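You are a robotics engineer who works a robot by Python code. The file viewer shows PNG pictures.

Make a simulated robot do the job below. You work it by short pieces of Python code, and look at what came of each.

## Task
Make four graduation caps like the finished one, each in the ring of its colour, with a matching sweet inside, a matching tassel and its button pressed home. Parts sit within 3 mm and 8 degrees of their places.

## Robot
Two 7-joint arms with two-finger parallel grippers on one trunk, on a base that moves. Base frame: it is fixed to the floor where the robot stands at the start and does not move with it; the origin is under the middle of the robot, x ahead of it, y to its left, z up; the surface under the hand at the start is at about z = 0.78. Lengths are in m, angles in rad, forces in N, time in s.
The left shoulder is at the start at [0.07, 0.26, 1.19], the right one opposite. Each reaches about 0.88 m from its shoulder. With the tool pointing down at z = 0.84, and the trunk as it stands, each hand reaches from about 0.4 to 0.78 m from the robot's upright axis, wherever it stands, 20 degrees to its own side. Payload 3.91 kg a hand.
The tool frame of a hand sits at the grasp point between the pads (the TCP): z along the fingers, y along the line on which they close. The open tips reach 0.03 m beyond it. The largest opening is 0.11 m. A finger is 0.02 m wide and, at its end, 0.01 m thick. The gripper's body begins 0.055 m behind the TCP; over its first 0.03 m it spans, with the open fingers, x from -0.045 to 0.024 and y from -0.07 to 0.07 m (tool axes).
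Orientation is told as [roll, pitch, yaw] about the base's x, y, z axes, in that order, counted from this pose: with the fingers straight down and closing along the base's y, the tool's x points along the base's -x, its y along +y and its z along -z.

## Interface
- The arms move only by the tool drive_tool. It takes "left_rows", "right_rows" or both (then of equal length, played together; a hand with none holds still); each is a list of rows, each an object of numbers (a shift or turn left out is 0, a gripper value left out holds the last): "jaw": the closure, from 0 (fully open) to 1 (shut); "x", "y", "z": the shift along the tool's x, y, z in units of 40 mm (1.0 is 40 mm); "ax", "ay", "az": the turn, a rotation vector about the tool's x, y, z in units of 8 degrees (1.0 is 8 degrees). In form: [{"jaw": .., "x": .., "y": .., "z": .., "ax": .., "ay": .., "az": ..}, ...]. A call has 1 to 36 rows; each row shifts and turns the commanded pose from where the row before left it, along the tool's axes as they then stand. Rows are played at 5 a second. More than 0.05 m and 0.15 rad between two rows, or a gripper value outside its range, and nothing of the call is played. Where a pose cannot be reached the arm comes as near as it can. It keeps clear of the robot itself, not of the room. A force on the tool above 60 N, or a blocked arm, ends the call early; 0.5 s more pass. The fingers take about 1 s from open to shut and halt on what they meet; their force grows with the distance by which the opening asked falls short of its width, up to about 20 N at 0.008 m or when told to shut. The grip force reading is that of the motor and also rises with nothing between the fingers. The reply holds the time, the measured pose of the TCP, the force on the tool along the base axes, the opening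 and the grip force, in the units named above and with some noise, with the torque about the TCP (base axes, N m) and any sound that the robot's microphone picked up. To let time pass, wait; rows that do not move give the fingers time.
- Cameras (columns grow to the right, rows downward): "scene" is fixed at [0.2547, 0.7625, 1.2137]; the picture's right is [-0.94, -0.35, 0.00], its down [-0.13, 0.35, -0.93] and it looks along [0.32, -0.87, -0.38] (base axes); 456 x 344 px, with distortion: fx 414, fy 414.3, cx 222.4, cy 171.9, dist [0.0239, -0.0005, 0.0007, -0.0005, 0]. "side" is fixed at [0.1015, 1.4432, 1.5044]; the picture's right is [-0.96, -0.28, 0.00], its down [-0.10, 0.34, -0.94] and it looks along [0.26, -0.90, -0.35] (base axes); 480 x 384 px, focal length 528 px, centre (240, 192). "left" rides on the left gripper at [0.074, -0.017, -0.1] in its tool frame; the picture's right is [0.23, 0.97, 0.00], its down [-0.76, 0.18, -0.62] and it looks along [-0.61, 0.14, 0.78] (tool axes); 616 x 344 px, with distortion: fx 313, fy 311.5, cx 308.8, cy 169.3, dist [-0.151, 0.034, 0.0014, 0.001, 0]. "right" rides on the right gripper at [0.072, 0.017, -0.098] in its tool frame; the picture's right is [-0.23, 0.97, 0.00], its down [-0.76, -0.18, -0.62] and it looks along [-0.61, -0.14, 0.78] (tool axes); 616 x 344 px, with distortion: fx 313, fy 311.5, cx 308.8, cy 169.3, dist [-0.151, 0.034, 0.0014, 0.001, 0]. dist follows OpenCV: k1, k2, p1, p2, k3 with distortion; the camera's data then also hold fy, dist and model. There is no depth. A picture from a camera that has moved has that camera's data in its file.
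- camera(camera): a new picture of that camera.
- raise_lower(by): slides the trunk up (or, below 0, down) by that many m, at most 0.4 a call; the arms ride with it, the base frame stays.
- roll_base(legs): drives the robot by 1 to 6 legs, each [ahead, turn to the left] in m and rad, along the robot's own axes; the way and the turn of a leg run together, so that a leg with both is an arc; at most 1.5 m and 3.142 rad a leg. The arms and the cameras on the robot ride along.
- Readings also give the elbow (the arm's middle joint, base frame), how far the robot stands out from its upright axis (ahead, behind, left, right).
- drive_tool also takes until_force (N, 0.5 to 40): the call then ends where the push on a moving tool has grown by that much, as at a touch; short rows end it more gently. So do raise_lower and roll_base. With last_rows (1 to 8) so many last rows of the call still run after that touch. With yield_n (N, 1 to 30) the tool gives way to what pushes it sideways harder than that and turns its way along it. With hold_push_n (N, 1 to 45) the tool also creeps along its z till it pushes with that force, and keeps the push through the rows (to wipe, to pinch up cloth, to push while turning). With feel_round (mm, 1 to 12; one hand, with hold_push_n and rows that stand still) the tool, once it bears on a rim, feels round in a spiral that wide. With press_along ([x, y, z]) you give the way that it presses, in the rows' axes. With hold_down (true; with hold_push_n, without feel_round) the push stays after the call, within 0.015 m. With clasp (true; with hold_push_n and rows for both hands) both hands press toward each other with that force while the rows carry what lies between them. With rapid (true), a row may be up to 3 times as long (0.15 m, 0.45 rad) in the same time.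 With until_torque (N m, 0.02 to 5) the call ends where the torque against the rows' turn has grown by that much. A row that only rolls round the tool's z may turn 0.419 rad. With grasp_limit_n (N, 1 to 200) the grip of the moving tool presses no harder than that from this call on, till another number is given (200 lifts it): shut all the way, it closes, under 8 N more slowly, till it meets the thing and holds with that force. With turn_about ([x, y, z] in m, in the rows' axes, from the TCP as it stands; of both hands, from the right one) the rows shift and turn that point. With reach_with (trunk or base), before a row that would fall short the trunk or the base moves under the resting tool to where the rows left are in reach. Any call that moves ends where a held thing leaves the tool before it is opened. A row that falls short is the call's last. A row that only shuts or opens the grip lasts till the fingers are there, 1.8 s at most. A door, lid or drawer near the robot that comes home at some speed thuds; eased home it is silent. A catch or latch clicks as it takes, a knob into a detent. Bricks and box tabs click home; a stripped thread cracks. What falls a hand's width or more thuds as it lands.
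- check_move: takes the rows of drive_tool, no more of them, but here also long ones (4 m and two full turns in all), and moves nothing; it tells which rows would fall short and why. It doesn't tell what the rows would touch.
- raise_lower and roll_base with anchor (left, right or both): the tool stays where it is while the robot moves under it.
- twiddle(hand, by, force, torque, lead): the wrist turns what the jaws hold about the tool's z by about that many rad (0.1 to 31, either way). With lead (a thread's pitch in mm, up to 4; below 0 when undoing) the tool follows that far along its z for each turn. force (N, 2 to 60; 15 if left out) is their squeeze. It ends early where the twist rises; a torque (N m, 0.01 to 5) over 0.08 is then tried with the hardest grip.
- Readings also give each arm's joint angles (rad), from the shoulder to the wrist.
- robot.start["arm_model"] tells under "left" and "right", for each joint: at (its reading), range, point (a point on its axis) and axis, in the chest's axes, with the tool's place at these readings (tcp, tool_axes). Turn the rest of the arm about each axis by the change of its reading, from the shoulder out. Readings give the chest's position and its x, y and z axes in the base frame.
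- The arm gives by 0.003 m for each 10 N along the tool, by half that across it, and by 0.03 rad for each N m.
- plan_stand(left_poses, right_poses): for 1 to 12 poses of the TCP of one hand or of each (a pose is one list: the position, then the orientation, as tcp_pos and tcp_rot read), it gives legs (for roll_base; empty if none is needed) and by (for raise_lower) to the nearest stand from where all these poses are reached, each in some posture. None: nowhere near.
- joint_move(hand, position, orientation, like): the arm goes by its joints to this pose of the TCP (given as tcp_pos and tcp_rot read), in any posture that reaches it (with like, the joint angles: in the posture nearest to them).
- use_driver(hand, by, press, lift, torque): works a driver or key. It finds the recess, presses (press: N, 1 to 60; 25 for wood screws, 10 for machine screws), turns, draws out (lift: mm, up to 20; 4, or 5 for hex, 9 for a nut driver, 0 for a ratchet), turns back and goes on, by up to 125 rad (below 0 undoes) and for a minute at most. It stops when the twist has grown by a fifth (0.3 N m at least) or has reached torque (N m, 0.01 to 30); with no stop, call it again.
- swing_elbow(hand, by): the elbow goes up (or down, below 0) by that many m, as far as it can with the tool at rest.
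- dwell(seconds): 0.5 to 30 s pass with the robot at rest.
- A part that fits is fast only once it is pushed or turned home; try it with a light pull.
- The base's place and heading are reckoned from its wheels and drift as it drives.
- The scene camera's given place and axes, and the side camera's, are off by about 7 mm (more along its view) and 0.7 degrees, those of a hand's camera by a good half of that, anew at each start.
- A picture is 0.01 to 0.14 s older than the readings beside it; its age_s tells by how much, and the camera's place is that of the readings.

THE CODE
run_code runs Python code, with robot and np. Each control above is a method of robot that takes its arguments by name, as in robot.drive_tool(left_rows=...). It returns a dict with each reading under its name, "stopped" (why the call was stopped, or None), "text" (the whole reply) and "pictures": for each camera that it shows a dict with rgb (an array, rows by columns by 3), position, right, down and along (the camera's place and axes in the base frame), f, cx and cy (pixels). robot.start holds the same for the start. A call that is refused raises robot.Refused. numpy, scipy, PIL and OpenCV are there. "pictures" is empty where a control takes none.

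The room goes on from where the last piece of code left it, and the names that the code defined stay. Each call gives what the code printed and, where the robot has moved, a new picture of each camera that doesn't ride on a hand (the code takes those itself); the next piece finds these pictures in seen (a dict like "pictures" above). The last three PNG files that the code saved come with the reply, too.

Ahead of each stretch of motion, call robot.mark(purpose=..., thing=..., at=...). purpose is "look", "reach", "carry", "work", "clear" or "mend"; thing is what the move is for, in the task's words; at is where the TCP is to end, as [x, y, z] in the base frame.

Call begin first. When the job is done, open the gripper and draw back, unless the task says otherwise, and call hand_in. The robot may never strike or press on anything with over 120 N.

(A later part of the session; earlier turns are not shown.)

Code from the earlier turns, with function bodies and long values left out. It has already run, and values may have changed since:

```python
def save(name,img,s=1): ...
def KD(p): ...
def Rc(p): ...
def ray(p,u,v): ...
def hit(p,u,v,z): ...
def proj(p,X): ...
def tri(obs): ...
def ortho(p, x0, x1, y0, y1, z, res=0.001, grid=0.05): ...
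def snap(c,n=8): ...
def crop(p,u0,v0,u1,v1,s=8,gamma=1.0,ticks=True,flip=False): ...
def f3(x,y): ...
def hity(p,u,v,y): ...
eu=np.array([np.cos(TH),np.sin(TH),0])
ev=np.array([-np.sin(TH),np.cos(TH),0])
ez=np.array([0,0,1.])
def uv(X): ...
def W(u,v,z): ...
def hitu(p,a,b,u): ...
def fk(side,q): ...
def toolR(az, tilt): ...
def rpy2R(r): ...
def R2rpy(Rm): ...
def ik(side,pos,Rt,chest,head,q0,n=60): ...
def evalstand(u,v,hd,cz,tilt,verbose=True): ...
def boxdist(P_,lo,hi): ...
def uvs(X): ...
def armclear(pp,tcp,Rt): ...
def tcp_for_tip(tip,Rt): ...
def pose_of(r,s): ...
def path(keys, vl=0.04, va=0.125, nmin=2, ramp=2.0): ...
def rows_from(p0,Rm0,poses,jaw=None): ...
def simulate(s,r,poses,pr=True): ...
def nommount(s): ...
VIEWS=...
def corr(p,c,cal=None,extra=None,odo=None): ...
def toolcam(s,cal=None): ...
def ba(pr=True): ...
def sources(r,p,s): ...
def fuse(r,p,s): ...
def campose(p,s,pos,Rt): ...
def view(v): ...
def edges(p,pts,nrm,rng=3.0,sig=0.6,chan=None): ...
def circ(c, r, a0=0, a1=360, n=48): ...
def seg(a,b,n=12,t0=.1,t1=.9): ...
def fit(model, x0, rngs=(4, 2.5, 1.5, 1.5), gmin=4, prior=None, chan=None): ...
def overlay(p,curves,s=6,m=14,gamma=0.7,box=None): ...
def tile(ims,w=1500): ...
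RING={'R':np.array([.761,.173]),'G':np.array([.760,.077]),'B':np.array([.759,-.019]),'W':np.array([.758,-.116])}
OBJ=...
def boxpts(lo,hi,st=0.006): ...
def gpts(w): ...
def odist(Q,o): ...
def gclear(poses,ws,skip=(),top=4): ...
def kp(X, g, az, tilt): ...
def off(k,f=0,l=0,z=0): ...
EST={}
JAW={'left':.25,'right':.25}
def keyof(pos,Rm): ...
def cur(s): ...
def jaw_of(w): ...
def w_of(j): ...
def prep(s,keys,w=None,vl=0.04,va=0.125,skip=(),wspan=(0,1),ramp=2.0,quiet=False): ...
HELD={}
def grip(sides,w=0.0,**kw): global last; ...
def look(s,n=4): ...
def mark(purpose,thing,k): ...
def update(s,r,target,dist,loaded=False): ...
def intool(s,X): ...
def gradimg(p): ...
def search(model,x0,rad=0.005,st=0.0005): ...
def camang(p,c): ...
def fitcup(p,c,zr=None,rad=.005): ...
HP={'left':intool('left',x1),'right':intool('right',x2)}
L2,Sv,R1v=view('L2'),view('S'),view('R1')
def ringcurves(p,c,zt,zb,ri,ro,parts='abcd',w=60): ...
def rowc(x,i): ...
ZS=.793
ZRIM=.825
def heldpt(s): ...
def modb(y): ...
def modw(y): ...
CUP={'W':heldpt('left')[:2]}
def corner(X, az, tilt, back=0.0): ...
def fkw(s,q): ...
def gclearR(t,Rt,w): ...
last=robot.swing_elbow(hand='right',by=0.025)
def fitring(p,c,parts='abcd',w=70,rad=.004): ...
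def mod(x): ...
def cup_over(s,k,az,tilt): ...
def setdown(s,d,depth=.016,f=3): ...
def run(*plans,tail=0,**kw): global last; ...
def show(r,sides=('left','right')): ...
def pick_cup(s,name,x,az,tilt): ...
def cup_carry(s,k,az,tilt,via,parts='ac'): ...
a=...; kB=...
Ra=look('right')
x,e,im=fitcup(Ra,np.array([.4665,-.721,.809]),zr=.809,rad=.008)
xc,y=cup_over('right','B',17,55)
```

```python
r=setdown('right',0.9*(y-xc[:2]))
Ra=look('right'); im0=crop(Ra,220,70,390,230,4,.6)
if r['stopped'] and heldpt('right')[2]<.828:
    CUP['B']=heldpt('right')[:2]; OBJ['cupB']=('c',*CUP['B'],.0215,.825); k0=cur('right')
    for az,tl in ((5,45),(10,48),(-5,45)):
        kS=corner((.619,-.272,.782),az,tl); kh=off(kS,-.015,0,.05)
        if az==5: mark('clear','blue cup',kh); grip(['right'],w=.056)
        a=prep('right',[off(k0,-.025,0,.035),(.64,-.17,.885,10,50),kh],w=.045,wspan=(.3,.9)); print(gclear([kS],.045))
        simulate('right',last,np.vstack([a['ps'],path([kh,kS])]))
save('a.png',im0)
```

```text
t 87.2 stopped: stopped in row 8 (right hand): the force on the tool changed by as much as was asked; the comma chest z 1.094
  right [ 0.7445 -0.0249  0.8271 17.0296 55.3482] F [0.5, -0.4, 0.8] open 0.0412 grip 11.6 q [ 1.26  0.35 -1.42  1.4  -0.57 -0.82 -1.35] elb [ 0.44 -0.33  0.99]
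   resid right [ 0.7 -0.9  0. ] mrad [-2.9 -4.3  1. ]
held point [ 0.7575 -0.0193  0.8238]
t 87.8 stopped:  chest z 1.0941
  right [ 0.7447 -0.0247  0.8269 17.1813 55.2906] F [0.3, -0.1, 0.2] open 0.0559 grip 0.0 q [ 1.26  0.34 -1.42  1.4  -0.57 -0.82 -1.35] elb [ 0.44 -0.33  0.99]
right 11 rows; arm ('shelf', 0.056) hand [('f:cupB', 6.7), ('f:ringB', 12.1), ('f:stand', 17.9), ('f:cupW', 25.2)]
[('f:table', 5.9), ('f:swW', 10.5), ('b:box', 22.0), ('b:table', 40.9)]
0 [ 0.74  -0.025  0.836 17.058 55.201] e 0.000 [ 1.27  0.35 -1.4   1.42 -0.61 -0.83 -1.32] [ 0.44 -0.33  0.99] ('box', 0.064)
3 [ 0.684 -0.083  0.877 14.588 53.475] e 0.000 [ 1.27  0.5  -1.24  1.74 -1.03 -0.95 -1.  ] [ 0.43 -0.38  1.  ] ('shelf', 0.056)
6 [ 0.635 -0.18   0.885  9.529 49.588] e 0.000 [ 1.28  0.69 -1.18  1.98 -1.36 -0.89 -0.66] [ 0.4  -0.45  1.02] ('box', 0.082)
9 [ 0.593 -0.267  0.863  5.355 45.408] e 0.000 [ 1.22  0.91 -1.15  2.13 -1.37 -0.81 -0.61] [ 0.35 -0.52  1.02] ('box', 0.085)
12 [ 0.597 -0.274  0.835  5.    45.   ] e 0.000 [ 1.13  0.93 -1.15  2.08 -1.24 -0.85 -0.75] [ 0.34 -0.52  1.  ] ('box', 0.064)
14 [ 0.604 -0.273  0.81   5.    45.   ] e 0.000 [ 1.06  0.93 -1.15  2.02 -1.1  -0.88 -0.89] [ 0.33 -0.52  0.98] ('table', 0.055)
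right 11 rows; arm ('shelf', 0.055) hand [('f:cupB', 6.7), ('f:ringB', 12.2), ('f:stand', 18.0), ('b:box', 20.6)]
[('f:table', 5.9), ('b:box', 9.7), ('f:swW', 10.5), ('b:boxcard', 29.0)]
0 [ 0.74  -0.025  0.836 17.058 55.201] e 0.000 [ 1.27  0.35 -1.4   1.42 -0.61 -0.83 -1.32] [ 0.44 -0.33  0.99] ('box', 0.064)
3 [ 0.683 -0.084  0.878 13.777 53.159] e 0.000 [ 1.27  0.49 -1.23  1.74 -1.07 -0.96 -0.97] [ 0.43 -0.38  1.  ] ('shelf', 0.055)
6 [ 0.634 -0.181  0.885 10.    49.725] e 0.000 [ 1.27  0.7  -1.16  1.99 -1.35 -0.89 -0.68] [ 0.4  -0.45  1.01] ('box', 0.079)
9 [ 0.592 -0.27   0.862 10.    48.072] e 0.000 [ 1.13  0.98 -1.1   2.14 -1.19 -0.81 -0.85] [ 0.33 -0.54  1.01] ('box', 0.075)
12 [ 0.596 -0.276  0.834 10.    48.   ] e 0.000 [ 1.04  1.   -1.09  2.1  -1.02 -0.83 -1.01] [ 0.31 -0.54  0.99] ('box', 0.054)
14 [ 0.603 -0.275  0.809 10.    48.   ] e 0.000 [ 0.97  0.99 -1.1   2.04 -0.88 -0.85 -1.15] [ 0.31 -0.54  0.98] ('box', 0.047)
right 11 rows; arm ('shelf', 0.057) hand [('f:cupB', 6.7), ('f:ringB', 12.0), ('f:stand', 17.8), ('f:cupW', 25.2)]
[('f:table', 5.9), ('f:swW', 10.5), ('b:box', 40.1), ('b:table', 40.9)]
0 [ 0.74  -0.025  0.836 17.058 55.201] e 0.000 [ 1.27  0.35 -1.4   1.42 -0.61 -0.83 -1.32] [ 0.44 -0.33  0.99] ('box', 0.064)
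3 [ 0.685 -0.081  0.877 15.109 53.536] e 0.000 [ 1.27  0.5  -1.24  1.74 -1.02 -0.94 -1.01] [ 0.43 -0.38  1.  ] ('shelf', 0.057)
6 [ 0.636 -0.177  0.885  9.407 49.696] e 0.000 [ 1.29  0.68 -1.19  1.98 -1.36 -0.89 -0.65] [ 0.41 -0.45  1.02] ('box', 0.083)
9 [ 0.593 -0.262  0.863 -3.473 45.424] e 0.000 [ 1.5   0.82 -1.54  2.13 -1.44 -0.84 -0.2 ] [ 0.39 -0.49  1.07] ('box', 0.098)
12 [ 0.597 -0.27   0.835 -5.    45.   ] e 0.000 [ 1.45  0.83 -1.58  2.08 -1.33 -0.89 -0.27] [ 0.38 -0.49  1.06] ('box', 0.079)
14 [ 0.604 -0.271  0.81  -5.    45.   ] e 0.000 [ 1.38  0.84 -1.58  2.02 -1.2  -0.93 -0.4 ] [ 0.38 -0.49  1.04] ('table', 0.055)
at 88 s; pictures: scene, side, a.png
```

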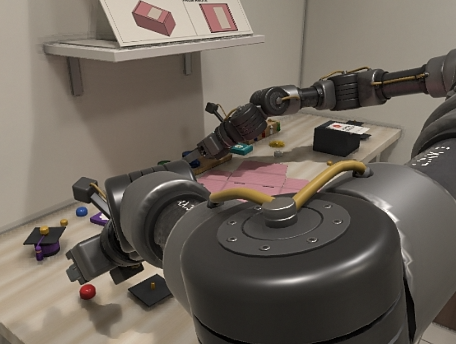

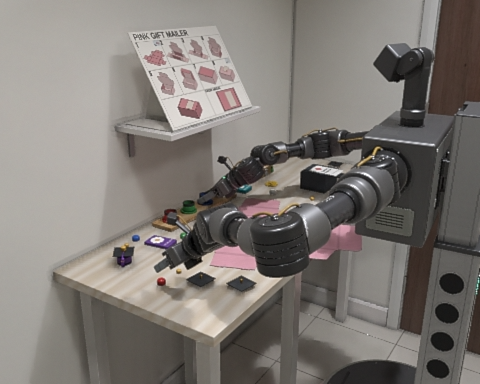

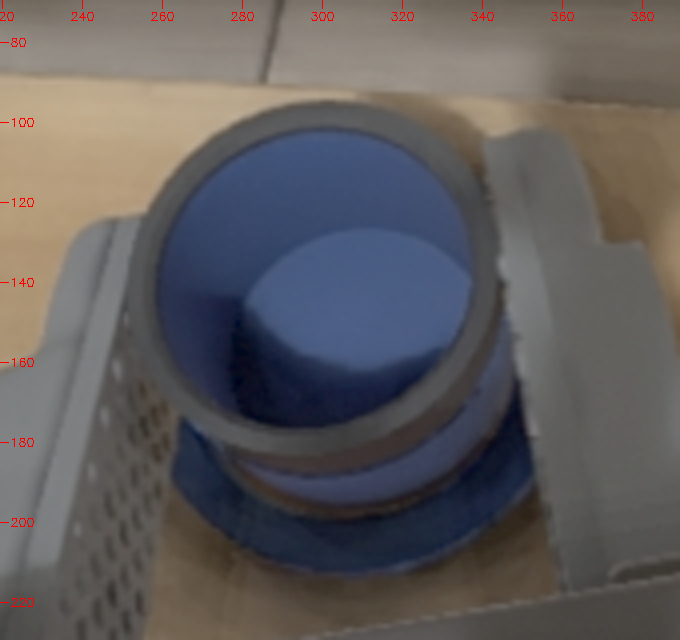

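```python
kS=corner((.619,-.272,.782),-3,45); kh=off(kS,-.012,0,.045)
a=prep('right',[off(k0,-.025,0,.035),(.64,-.17,.885,9,50),kh],w=.045,wspan=(.3,.9))
mark('reach','white sweet',kS); run(a)
Ra=look('right')
def revsil(p,c,prof,a0=0,a1=360,n=40,axis=None):
    # outline of a convex solid of revolution; a0..a1: image directions of the outward normal (0 right, 90 down)
    an=np.linspace(0,2*np.pi,180,endpoint=False); C=W(*c); prof=np.array(prof)
    X=C+(prof[:,0,None,None]*(np.cos(an)[:,None]*eu+np.sin(an)[:,None]*ev)[None]+prof[:,1,None,None]*ez).reshape(-1,3)
    A=proj(p,X); t=np.radians(np.linspace(a0,a1,n,endpoint=(a1-a0)<360)); N=np.stack([np.cos(t),np.sin(t)],1)
    i=(A@N.T).argmax(0)
    return X[i],-np.sin(t)[:,None]*np.array(p['right'])+np.cos(t)[:,None]*np.array(p['down'])
def domeprof(R_,h1,h2): 
    t=np.linspace(0,np.pi/2,14); return [(R_,0)]+[(R_*np.cos(a),h1+h2*np.sin(a)) for a in t]
print([ (v,VIEWS[v][0]) for v in VIEWS])
vs=[view(v) for v in ('L2','L6','L14','R15','S')]
g0=np.array([.6635,.228,.777])
ims=[]
for p in vs:
    c=proj(p,W(.6635,.228,.785))[0].astype(int); ims.append(crop(p,max(0,c[0]-22),max(0,c[1]-22),c[0]+22,c[1]+22,7,.7))
c=proj(Ra,W(.619,-.272,.785))[0].astype(int); ims.append(crop(Ra,c[0]-32,c[1]-32,c[0]+32,c[1]+32,7,1.2))
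save('a.png',tile(ims+[crop(Ra,0,0,616,230,2.4)]))
```

```text
right 11 rows; arm ('shelf', 0.056) hand [('f:cupB', 6.7), ('f:ringB', 12.1), ('f:stand', 17.9), ('f:cupW', 25.2)]
t 90.7 stopped:  chest z 1.0939
  right [ 0.5924 -0.2704  0.8545 -3.3213 44.9201] F [0.2, 0.0, -0.6] open 0.0453 grip 0.0 q [ 1.63  0.84 -1.78  2.13 -1.24 -0.83 -0.23] elb [ 0.38 -0.49  1.1 ]
   resid right [-0.3  0.7 -0.7] mrad [-1.2  0.9 -4.1]
[('L0', 'left'), ('R0', 'right'), ('L1', 'left'), ('R1', 'right'), ('L2', 'left'), ('R2', 'right'), ('S', 'scene'), ('D', 'side'), ('L3', 'left'), ('R4', 'right'), ('L5', 'left'), ('L6', 'left'), ('L7', 'left'), ('R8', 'right'), ('L9', 'left'), ('R10', 'right'), ('L11', 'left'), ('L12', 'left'), ('L13', 'left'), ('L14', 'left'), ('R15', 'right'), ('R16', 'right'), ('R17', 'right'), ('R18', 'right'), ('R19', 'right'), ('R20', 'right'), ('R21', 'right'), ('R22', 'right'), ('R23', 'right'), ('R24', 'right'), ('R25', 'right'), ('R26', 'right'), ('R27', 'right'), ('R28', 'right'), ('R29', 'right'), ('R30', 'right')]
at 91 s; pictures: scene, side, a.png
```

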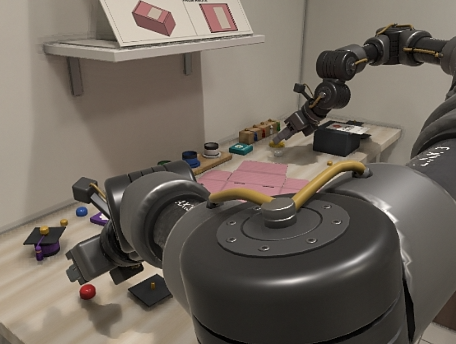

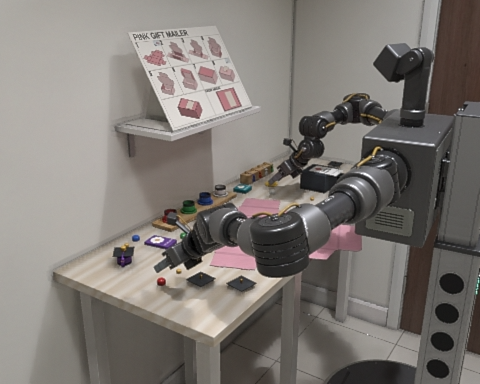

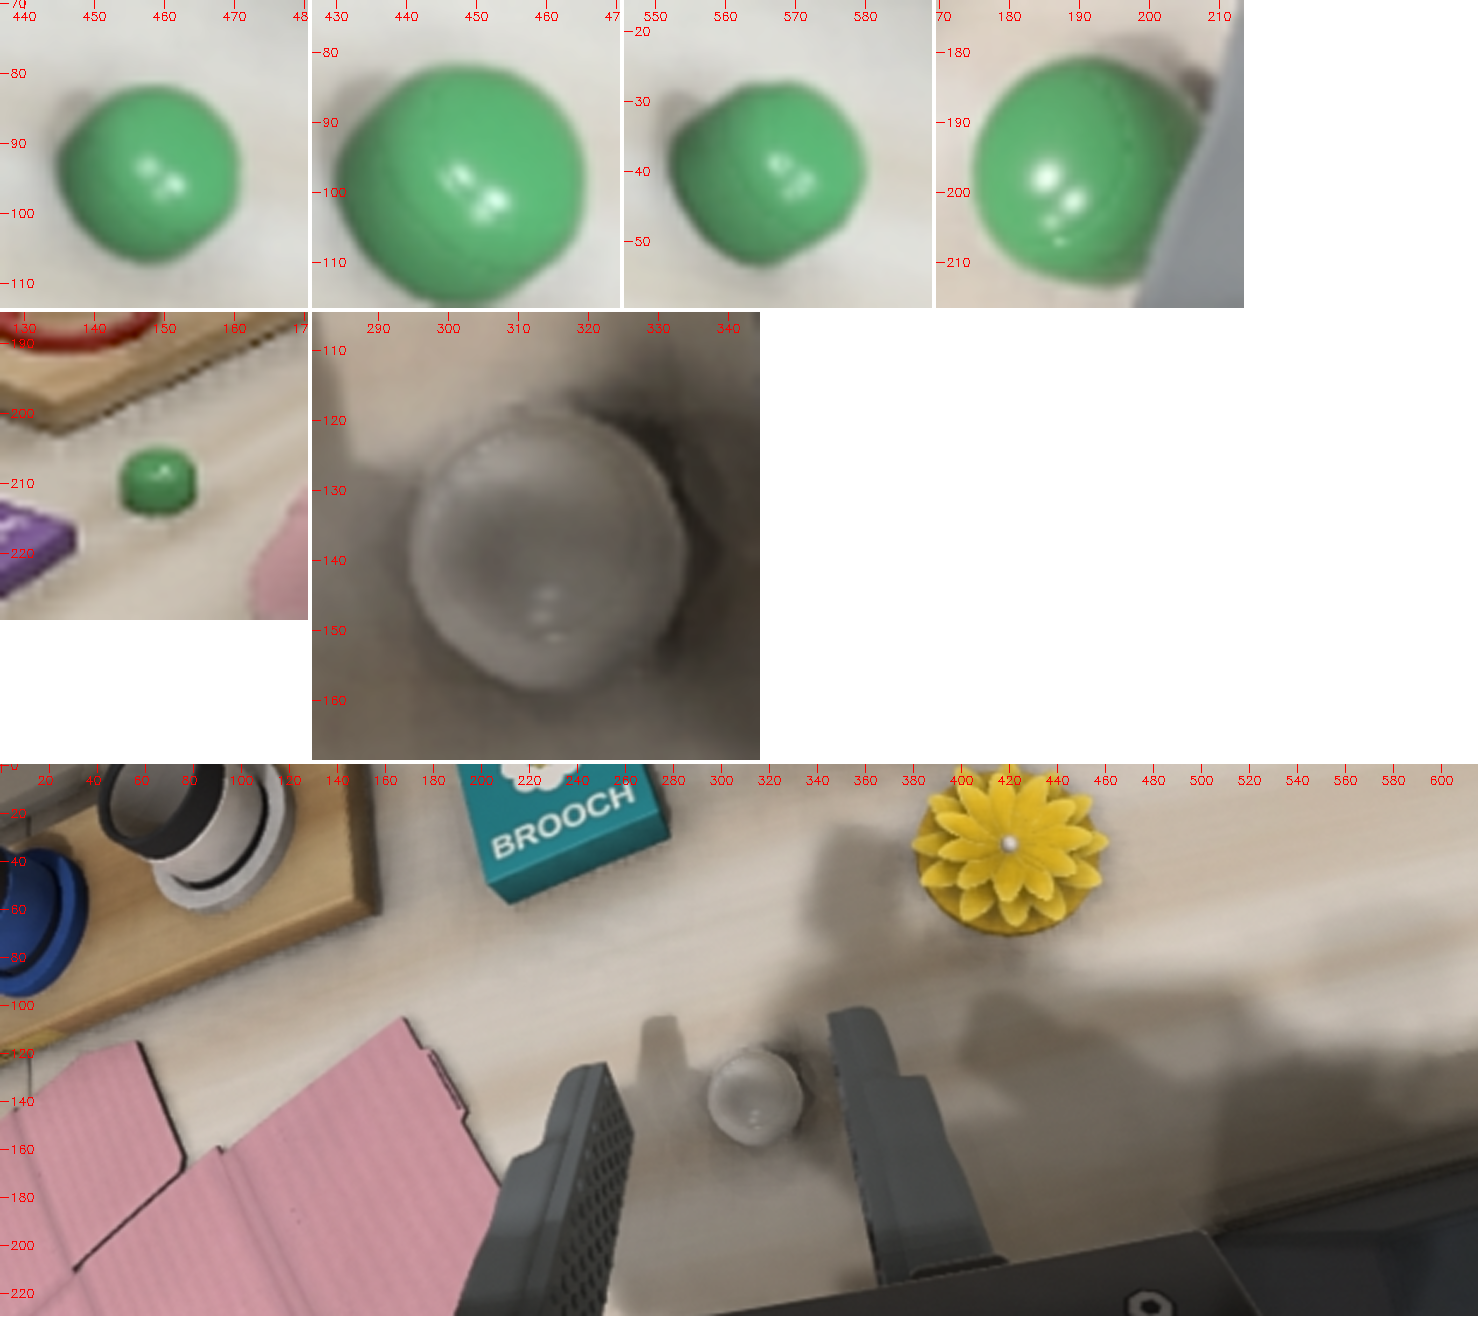

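```python
def multi_shape(vs,c,shape0,proff,arcs=None):
    # common shape and height; a free small shift per view
    n=len(vs)
    def mod(x): return [(p,revsil(p,(x[4+2*i],x[5+2*i],x[3]),proff(*x[:3]),*(arcs or {}).get(i,(0,360)))) for i,p in enumerate(vs)]
    x0=np.r_[shape0,c[2],np.tile(c[:2],n)]
    for i,p in enumerate(vs):
        x0[4+2*i:6+2*i]=search(lambda y:[(p,revsil(p,(y[0],y[1],c[2]),proff(*shape0)))],c[:2],.006)
    def pri(x): P_=x[4:].reshape(-1,2); return ((P_-P_.mean(0))/0.0015).ravel()
    x,e=fit(mod,x0,prior=pri,rngs=(2.5,2,1.5)); return x,e,[overlay(p,[m[0]],6,6) for p,m in mod(x)]
vs=[view(v) for v in ('L2','L6','L14','R20','R27','S')]
x,e,ims=multi_shape(vs,np.array([.6635,.228,.777]),[.012,.010,.007],domeprof); print(x[:4],e,x[4:].reshape(-1,2)); SW=x[:3]
vs=[view(v) for v in ('L2','L14','S','L0')]
x,e,ims2=multi_shape(vs,np.array([.5335,.332,.777]),[.007,.008,.003],domeprof); print(x[:4],e,x[4:].reshape(-1,2))
c=uv(tri([(view('R15'),134.5,47),(Sv,63.6,221.8)])[0]); print(c)
vs=[view(v) for v in ('R15','R16','R20','S')]
x,e,ims3=multi_shape(vs,np.r_[c[:2],.777],[.007,.008,.003],domeprof); print(x[:4],e,x[4:].reshape(-1,2))
c=uv(tri([(view('R15'),173,48),(Sv,81.3,211)])[0]); print(c)
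x,e,ims4=multi_shape(vs,np.r_[c[:2],.777],SW,domeprof); print(x[:4],e,x[4:].reshape(-1,2))
save('a.png',tile(ims+ims2+ims3+ims4))
```

```text
Traceback (most recent call last):
  File "code50", line 12, in <module>
    x,e,ims=multi_shape(vs,np.array([.6635,.228,.777]),[.012,.010,.007],domeprof); print(x[:4],e,x[4:].reshape(-1,2)); SW=x[:3]
            ~~~~~~~~~~~^^^^^^^^^^^^^^^^^^^^^^^^^^^^^^^^^^^^^^^^^^^^^^^^^^^^^^^^^^
  File "code50", line 10, in multi_shape
    x,e=fit(mod,x0,prior=pri,rngs=(2.5,2,1.5)); return x,e,[overlay(p,[m[0]],6,6) for p,m in mod(x)]
                                                            ~~~~~~~^^^^^^^^^^^^^^
  File "code19", line 50, in overlay
    im=crop(p,u0,v0,u1,v1,s,gamma)
  File "code3", line 13, in crop
    im=cv2.resize(im,None,fx=s,fy=s,interpolation=cv2.INTER_CUBIC)
cv2.error: OpenCV(4.12.0) /io/opencv/modules/imgproc/src/resize.cpp:4208: error: (-215:Assertion failed) !ssize.empty() in function 'resize'
at 91 s; pictures: none, as the robot has not moved
```

```python
def multi_shape(vs,c,shape0,proff,arcs=None):
    n=len(vs)
    def mod(x): return [(p,revsil(p,(x[4+2*i],x[5+2*i],x[3]),proff(*x[:3]),*(arcs or {}).get(i,(0,360)))) for i,p in enumerate(vs)]
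    x0=np.r_[shape0,c[2],np.tile(c[:2],n)]
    for i,p in enumerate(vs):
        x0[4+2*i:6+2*i]=search(lambda y:[(p,revsil(p,(y[0],y[1],c[2]),proff(*shape0)))],c[:2],.006)
    def pri(x): P_=x[4:].reshape(-1,2); return ((P_-P_.mean(0))/0.0015).ravel()
    x,e=fit(mod,x0,prior=pri,rngs=(2.5,2,1.5)); ims=[]
    for p,m in mod(x):
        try: ims.append(overlay(p,[m[0]],6,6))
        except Exception: print('out of view',proj(p,m[0][:1]))
    return x,e,ims
for v in ('R15','R16','R20','R21','R22','R26','R27','R28'): print(v,proj(view(v),[W(.6635,.228,.785),W(.77,.374,.78)]).ravel(),keyof(*VIEWS[v][1]['tool']))
```

```text
R15 [192.3592 195.4244 135.7173  47.0618] [ 0.6991  0.1315  0.8697 32.0668 55.0241]
R16 [172.199  281.6561 107.431   82.2061] [ 0.7508  0.1651  0.8389 32.0583 55.0296]
R20 [-258910.8201  231076.7859 -169346.788   125675.8076] [  0.6658  -0.727    0.8125 -32.1512  55.0368]
R21 [109.0637 184.2055  61.3303  64.6922] [ 0.6968  0.0465  0.8674 24.0728 55.0173]
R22 [ 79.3956 247.9024  29.8551  95.2137] [ 0.7465  0.069   0.8399 24.048  54.9903]
R26 [-65837.2956  47184.3118 -67802.6319  42672.927 ] [  0.455   -0.7115   0.8128 -38.0555  54.8625]
R27 [ 43.4459 187.8687   0.9725  90.7087] [ 0.6871 -0.0422  0.8699 16.8755 54.9   ]
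R28 [  1.8812 249.1898 -41.1203 123.7374] [ 0.7443 -0.0259  0.8399 17.0426 55.1314]
at 91 s; pictures: none, as the robot has not moved
```

```python
vs=[view(v) for v in ('L2','L6','L14','R21','R27','S')]
x,e,ims=multi_shape(vs,np.array([.6635,.228,.777]),[.012,.010,.007],domeprof); print(x[:4],e,x[4:].reshape(-1,2)); SW=x[:3]
vs=[view(v) for v in ('L2','L14','S','L0')]
x,e,ims2=multi_shape(vs,np.array([.5335,.332,.777]),[.007,.008,.003],domeprof); print(x[:4],e,x[4:].reshape(-1,2))
c=uv(tri([(view('R15'),134.5,47),(Sv,63.6,221.8)])[0]); print(c)
vs=[view(v) for v in ('R15','R16','R22','S')]
x,e,ims3=multi_shape(vs,np.r_[c[:2],.777],[.007,.008,.003],domeprof); print(x[:4],e,x[4:].reshape(-1,2))
c=uv(tri([(view('R15'),173,48),(Sv,81.3,211)])[0]); print(c)
x,e,ims4=multi_shape(vs,np.r_[c[:2],.777],SW,domeprof); print(x[:4],e,x[4:].reshape(-1,2))
save('a.png',tile(ims+ims2+ims3+ims4))
```

```text
[0.0122 0.0077 0.0088 0.7778] 0.11645911953362809 [[0.6625 0.2292]
 [0.662  0.2283]
 [0.6615 0.2305]
 [0.661  0.2294]
 [0.6611 0.2267]
 [0.6596 0.2322]]
[0.0076 0.0072 0.0039 0.7756] 0.07976005971207198 [[0.5332 0.3323]
 [0.5331 0.3314]
 [0.5326 0.333 ]
 [0.5337 0.3325]]
[0.7695 0.3751 0.7804]
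[0.0073 0.0077 0.0037 0.7758] 0.09255291853570273 [[0.7698 0.3748]
 [0.7687 0.3761]
 [0.7686 0.3757]
 [0.7688 0.3756]]
[0.7781 0.3246 0.7821]
[0.0121 0.008  0.0082 0.7763] 0.09801993690469504 [[0.7785 0.3251]
 [0.7774 0.3256]
 [0.7772 0.326 ]
 [0.7769 0.3256]]
at 91 s; pictures: a.png
```

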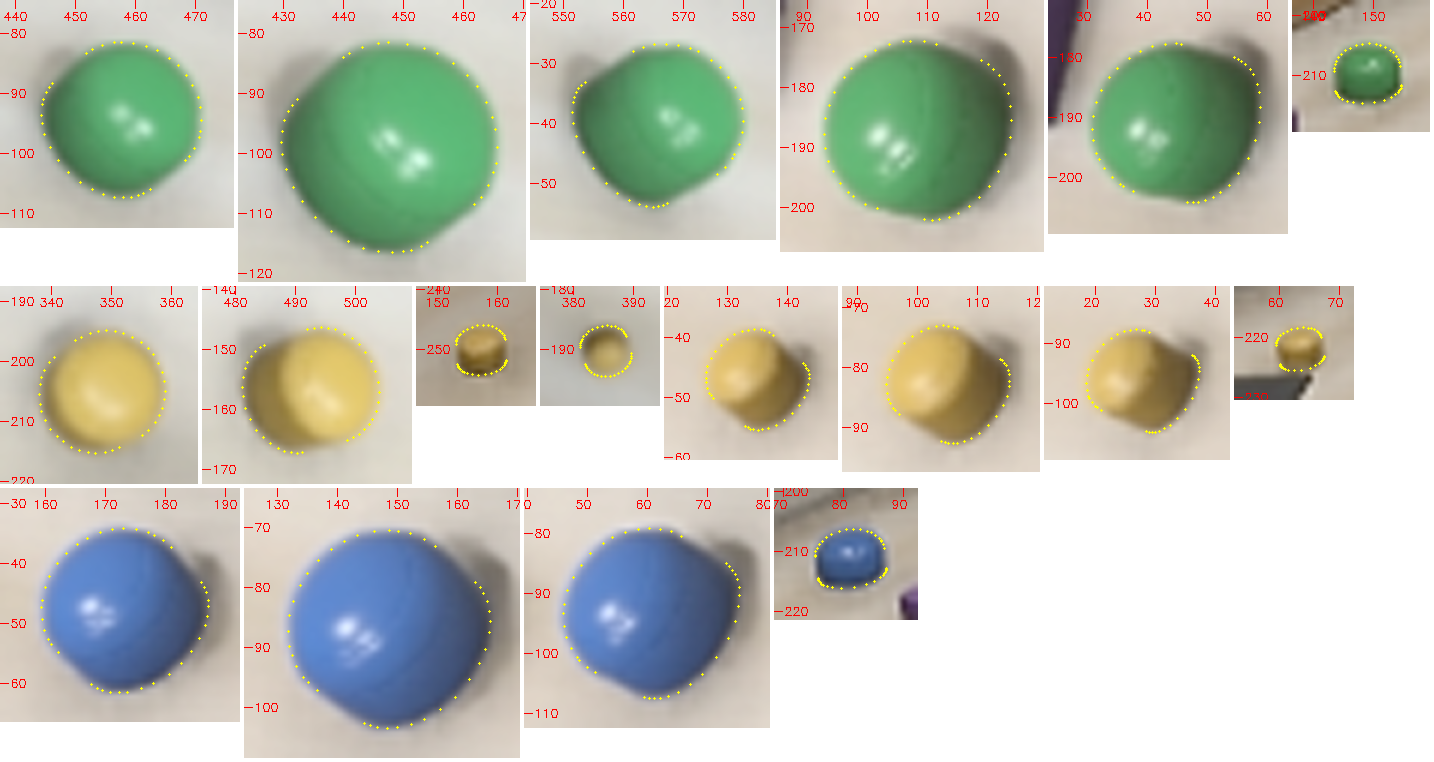

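```python
ZT=.7765
SWP=domeprof(.0121,.008,.0085); BTP=domeprof(.0074,.0075,.0037)
OBJ['swG']=('c',.6617,.229,.012,.793); OBJ['swB']=('c',.7776,.3256,.012,.793); OBJ['btnC']=('c',.769,.3755,.0075,.788); OBJ['table']=('b',(.14,-.81,.5),(.9,.6,ZT))
def fitrev(p,c,prof,z=None,arcs=((0,360),),rad=.006,s=6,gamma=.8):
    z=ZT if z is None else z
    m=lambda y:[(p,revsil(p,(y[0],y[1],z),prof,a0,a1,max(10,int((a1-a0)/8)))) for a0,a1 in arcs]
    y,e=fit(m,search(m,c[:2],rad),rngs=(2,1.5,1.5),gmin=2); return y,e,overlay(p,[q[1][0] for q in m(y)],s,14,gamma)
y,e,im=fitrev(Ra,[.619,-.272],SWP); print(y,e)
LAT={'left':.0004,'right':-.001}
def lowgrasp(s,y,az,tilt,h=.002,fwd=.001): return kp((y[0],y[1],ZT+h),(-.0093-fwd*np.cos(np.radians(tilt)),LAT[s],.03-fwd*np.sin(np.radians(tilt))),az,tilt)
def cornerz(s): return uv(EST[s][0]+EST[s][1]@np.array([-.0093,0,.03]))[2]
kS=lowgrasp('right',y,-3,45,h=.001)
a=prep('right',[off(kS,0,0,.012),kS],w=.04,vl=.012); r=run(a,until_force=2.5); print('corner z',cornerz('right'))
Ra=look('right'); y2,e,im2=fitrev(Ra,y,SWP,rad=.003); print(y2,e,intool('right',(*y2,ZT+.002)))
save('a.png',tile([im,im2,crop(Ra,200,60,420,220,4)]))
```

```text
[ 0.6191 -0.2723] 0.5825323320129505
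right 7 rows; arm ('table', 0.051) hand [('f:table', 0.9), ('f:swW', 7.0), ('b:table', 35.9), ('b:box', 36.4)]
t 93.6 stopped: stopped in row 7 (right hand): the force on the tool changed by as much as was asked; the comma chest z 1.0939
  right [ 0.6077 -0.2747  0.8072 -2.9204 44.9774] F [0.2, 0.0, -0.4] open 0.0445 grip 0.1 q [ 1.5   0.86 -1.78  2.02 -1.03 -0.89 -0.47] elb [ 0.38 -0.5   1.07]
   resid right [ 1.7 -1.  -0. ] mrad [-1.2  0.7  0.9]
corner z 0.7798995607492719
[ 0.6172 -0.2714] 0.5708733200967813 [-0.0129 -0.0021  0.0284]
at 94 s; pictures: scene, side, a.png
```

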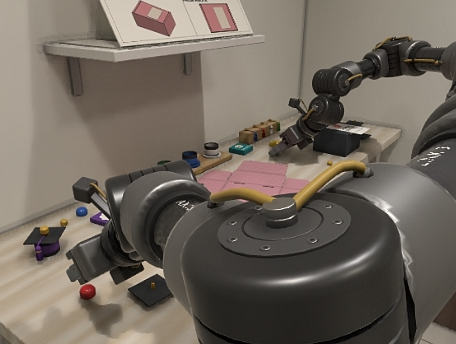

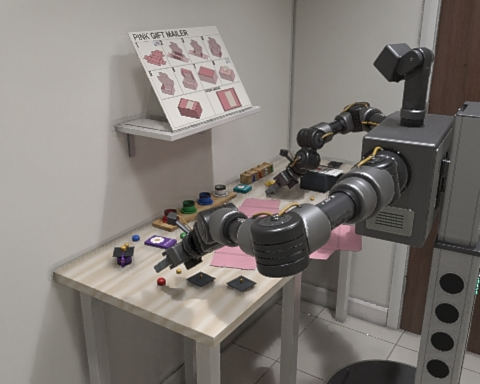

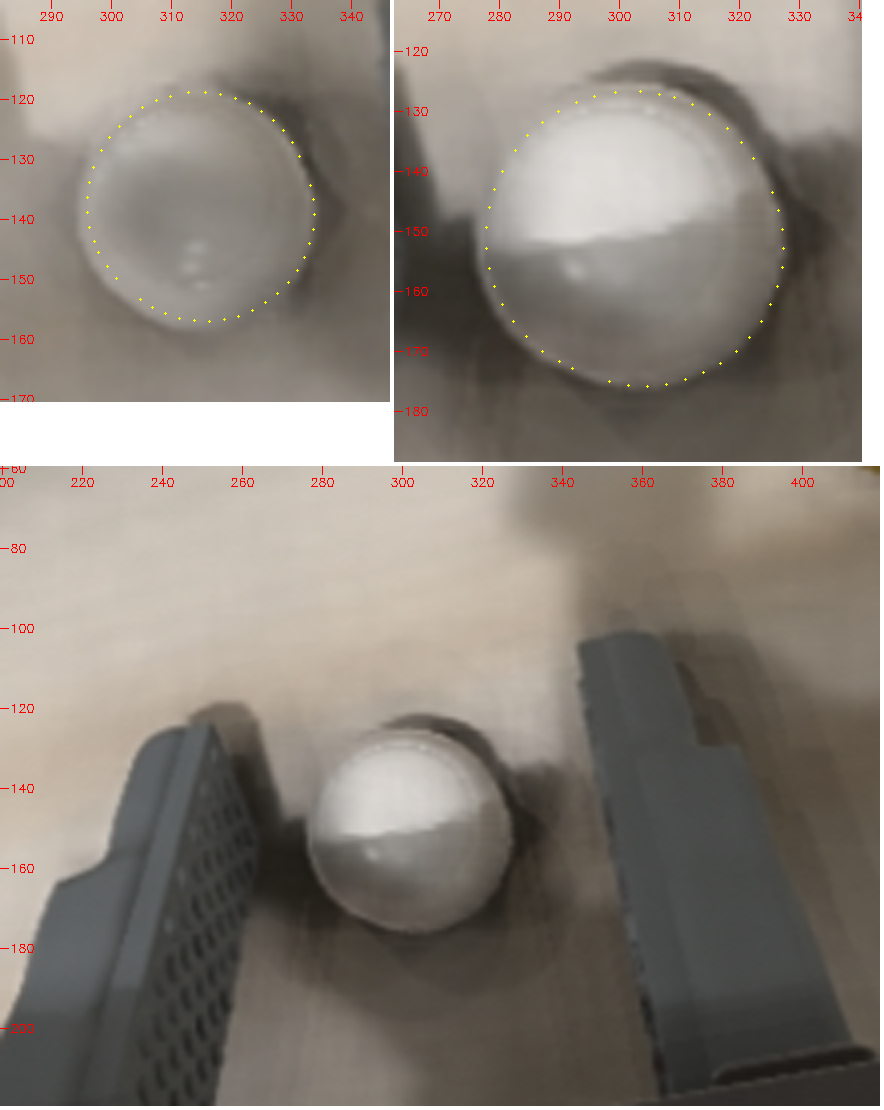

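```python
y2,e,im2=fitrev(Ra,y2,SWP,z=.779,rad=.002); print(y2,e)
ZTS={'left':.7765,'right':.779}
def lowgrasp(s,y,az,tilt,h=.002,fwd=.001): return kp((y[0],y[1],ZTS[s]+h),(-.0093-fwd*np.cos(np.radians(tilt)),LAT[s],.03-fwd*np.sin(np.radians(tilt))),az,tilt)
def close_at(s,k,limit,n=2):
    # a small last shift and the closing in one call
    global last
    ps=np.array([cur(s)+(k-cur(s))*(i+1)/n for i in range(n)]); rows=rows_from(*EST[s],ps)+[{'jaw':1.0}]
    last=robot.drive_tool(**{s+'_rows':rows},grasp_limit_n=limit); show(last,[s]); update(s,last,k,.002); JAW[s]=1.0; HELD[s]=last[s+'_opening']
k=lowgrasp('right',y2,-3,45,h=.002); print(k-cur('right'))
close_at('right',k,8)
Ra=look('right'); y3,e,im=fitrev(Ra,y2,SWP,z=.779,rad=.003,arcs=((50,130),(230,310))); HP['right']=intool('right',(*y3,.779)); print(y3,e,HP['right'])
save('a.png',tile([im2,im]))
```

```text
[ 0.617  -0.2716] 0.5731764372341472
[-0.0028  0.0011  0.0011 -0.0206  0.0066]
t 95.6 stopped:  chest z 1.0939
  right [ 0.6042 -0.2728  0.8095 -2.8631 44.9774] F [0.0, 0.2, 0.9] open 0.0242 grip 6.5 q [ 1.5   0.85 -1.78  2.03 -1.05 -0.9  -0.45] elb [ 0.38 -0.5   1.07]
   resid right [ 0.9 -0.   0.7] mrad [-1.8  1.4  1.7]
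[ 0.6167 -0.273 ] 0.6894714130536315 [-0.012   0.0004  0.0305]
at 96 s; pictures: scene, side, a.png
```

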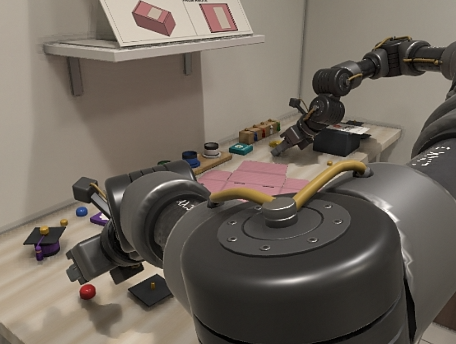

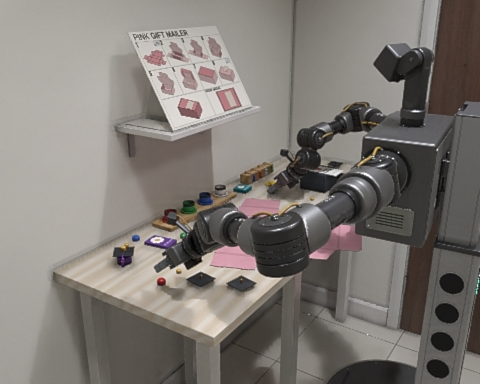

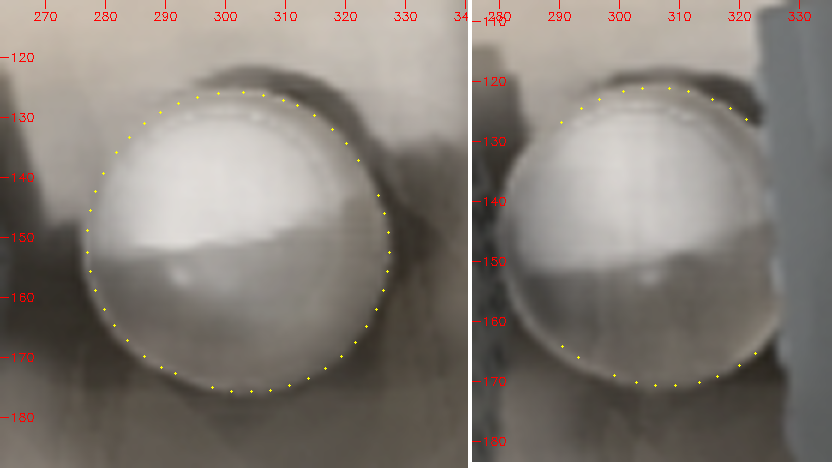

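```python
HP['right'][1]=LAT['right']
ZRIM=.8245
def sweet_carry(s,k,az,tilt,via,name):
    del OBJ[name]
    kk=kp((*CUP[k],ZRIM+.0005),HP[s],az,tilt); kh=off(kk,-.03,0,.014)
    a=prep(s,via+[kh]); wc=simulate(s,last,np.vstack([a['ps'],path([kh,kk])]),False); print(wc,gclear([kk],.032))
    assert wc[1]>0.02
    mark('carry',{'W':'white','R':'red','G':'green','B':'blue'}[k]+' sweet',kk)
    run(a); p=look(s); ca=camang(p,CUP[k])
    def mod(x): return [(p,circ((*x,ZRIM),.0219,ca+110,ca+250,30)),(p,circ((*x,ZRIM),.0182,ca+110,ca+250,30))]
    y,e=fit(mod,search(mod,CUP[k],.004),rngs=(2,1.5,1.5),gmin=2); print('cup',y,e,y-CUP[k])
    h=heldpt(s); y3,e,im=fitrev(p,h,SWP,z=h[2],rad=.002,arcs=((50,130),(230,310))); print('sweet',y3-h[:2],e)
    save('a.png',tile([overlay(p,[m[1][0] for m in mod(y)],4,40),im,crop(p,0,0,616,230,2)])); return y
y=sweet_carry('right','W',18,45,[off(cur('right'),0,0,.04)],'swW')
```

```text
right 8 rows; arm ('shelf', 0.025) hand [('f:table', 14.0), ('f:cupW', 18.6), ('b:box', 37.5), ('f:ringW', 42.4)]
('shelf', 0.023) [('f:cupW', 2.2), ('f:ringW', 28.4), ('f:stand', 34.2), ('f:wall', 41.2)]
t 97.6 stopped:  chest z 1.0956
  right [ 0.7186 -0.1318  0.8691 18.1079 44.9772] F [-0.4, 0.0, -0.6] open 0.0241 grip 6.3 q [ 1.57  0.56 -1.68  1.59 -0.85 -0.52 -0.96] elb [ 0.44 -0.41  1.09]
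   resid right [0.5 1.  0.4] mrad [-0.   1.   0.9]
cup [ 0.7559 -0.1167] 0.2996321432332205 [-0.0021  0.0014]
sweet [ 0.0006 -0.0015] 0.5971918164749607
at 98 s; pictures: scene, side, a.png
```

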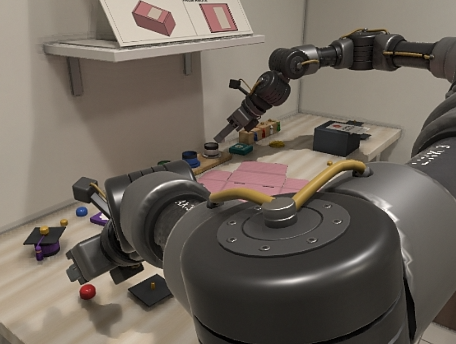

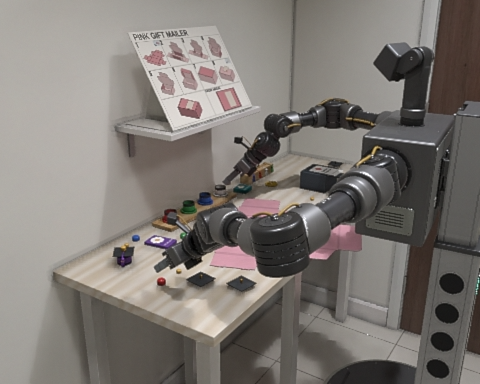

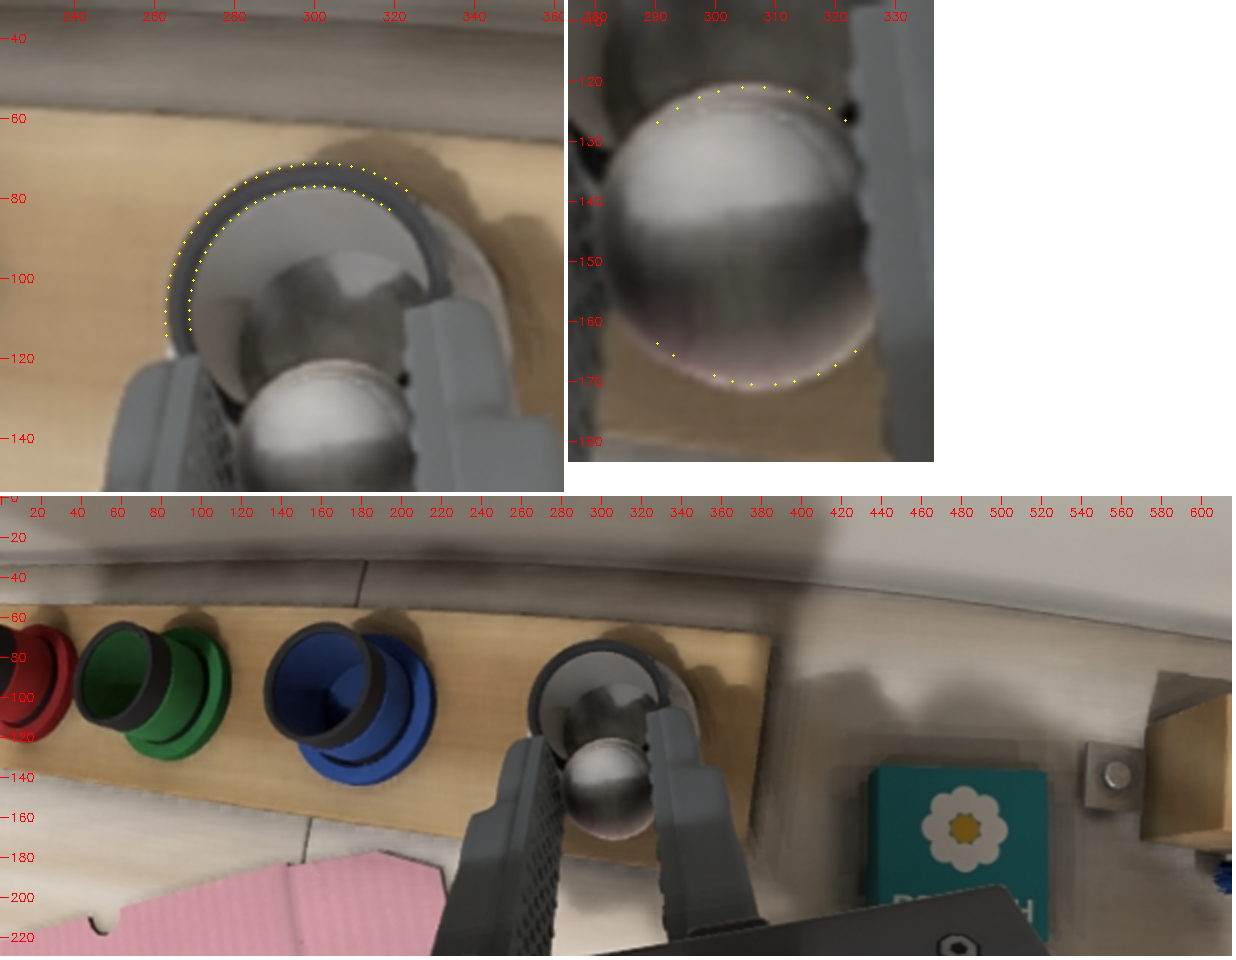

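```python
HP['right'][1]=0.0002
def sweet_drop(s,k,y,az,tilt):
    kk=kp((*y,ZRIM+.0005),HP[s],az,tilt)
    a=prep(s,[off(kk,-.004,0,.008),kk],vl=.012,quiet=True); r=run(a,until_force=2.5); print('corner',cornerz(s),heldpt(s))
    p0=look(s); grip([s],w=.032); p=look(s)
    x,e,im=fitcup(p,np.r_[y,ZRIM],zr=ZRIM,rad=.003)
    y2,e2,im2=fitrev(p,y,SWP,z=ZS+.003,rad=.007,arcs=((180,360),)); print('sweet off centre mm',1000*(y2-y),e2)
    save('a.png',tile([crop(p0,230,70,380,210,5,.7),crop(p,230,70,380,210,5,.7),im2]))
sweet_drop('right','W',y,18,45)
```

```text
t 99.5 stopped:  chest z 1.0956
  right [ 0.7431 -0.1217  0.8569 17.8382 45.0345] F [0.1, -0.3, 2.2] open 0.0241 grip 6.4 q [ 1.54  0.5  -1.68  1.45 -0.79 -0.48 -1.03] elb [ 0.45 -0.39  1.08]
   resid right [-0.4 -0.4  2.5] mrad [-0.4 -1.  -0.7]
corner 0.8280982133002783 [ 0.7558 -0.1168  0.8258]
t 100.1 stopped:  chest z 1.0956
  right [ 0.743  -0.1216  0.8569 17.8955 45.1491] F [0.2, -1.3, 2.5] open 0.0286 grip 0.0 q [ 1.54  0.5  -1.68  1.45 -0.79 -0.49 -1.03] elb [ 0.45 -0.38  1.08]
sweet off centre mm [0.6439 1.1372] 0.2313408878760554
at 100 s; pictures: scene, side, a.png
```

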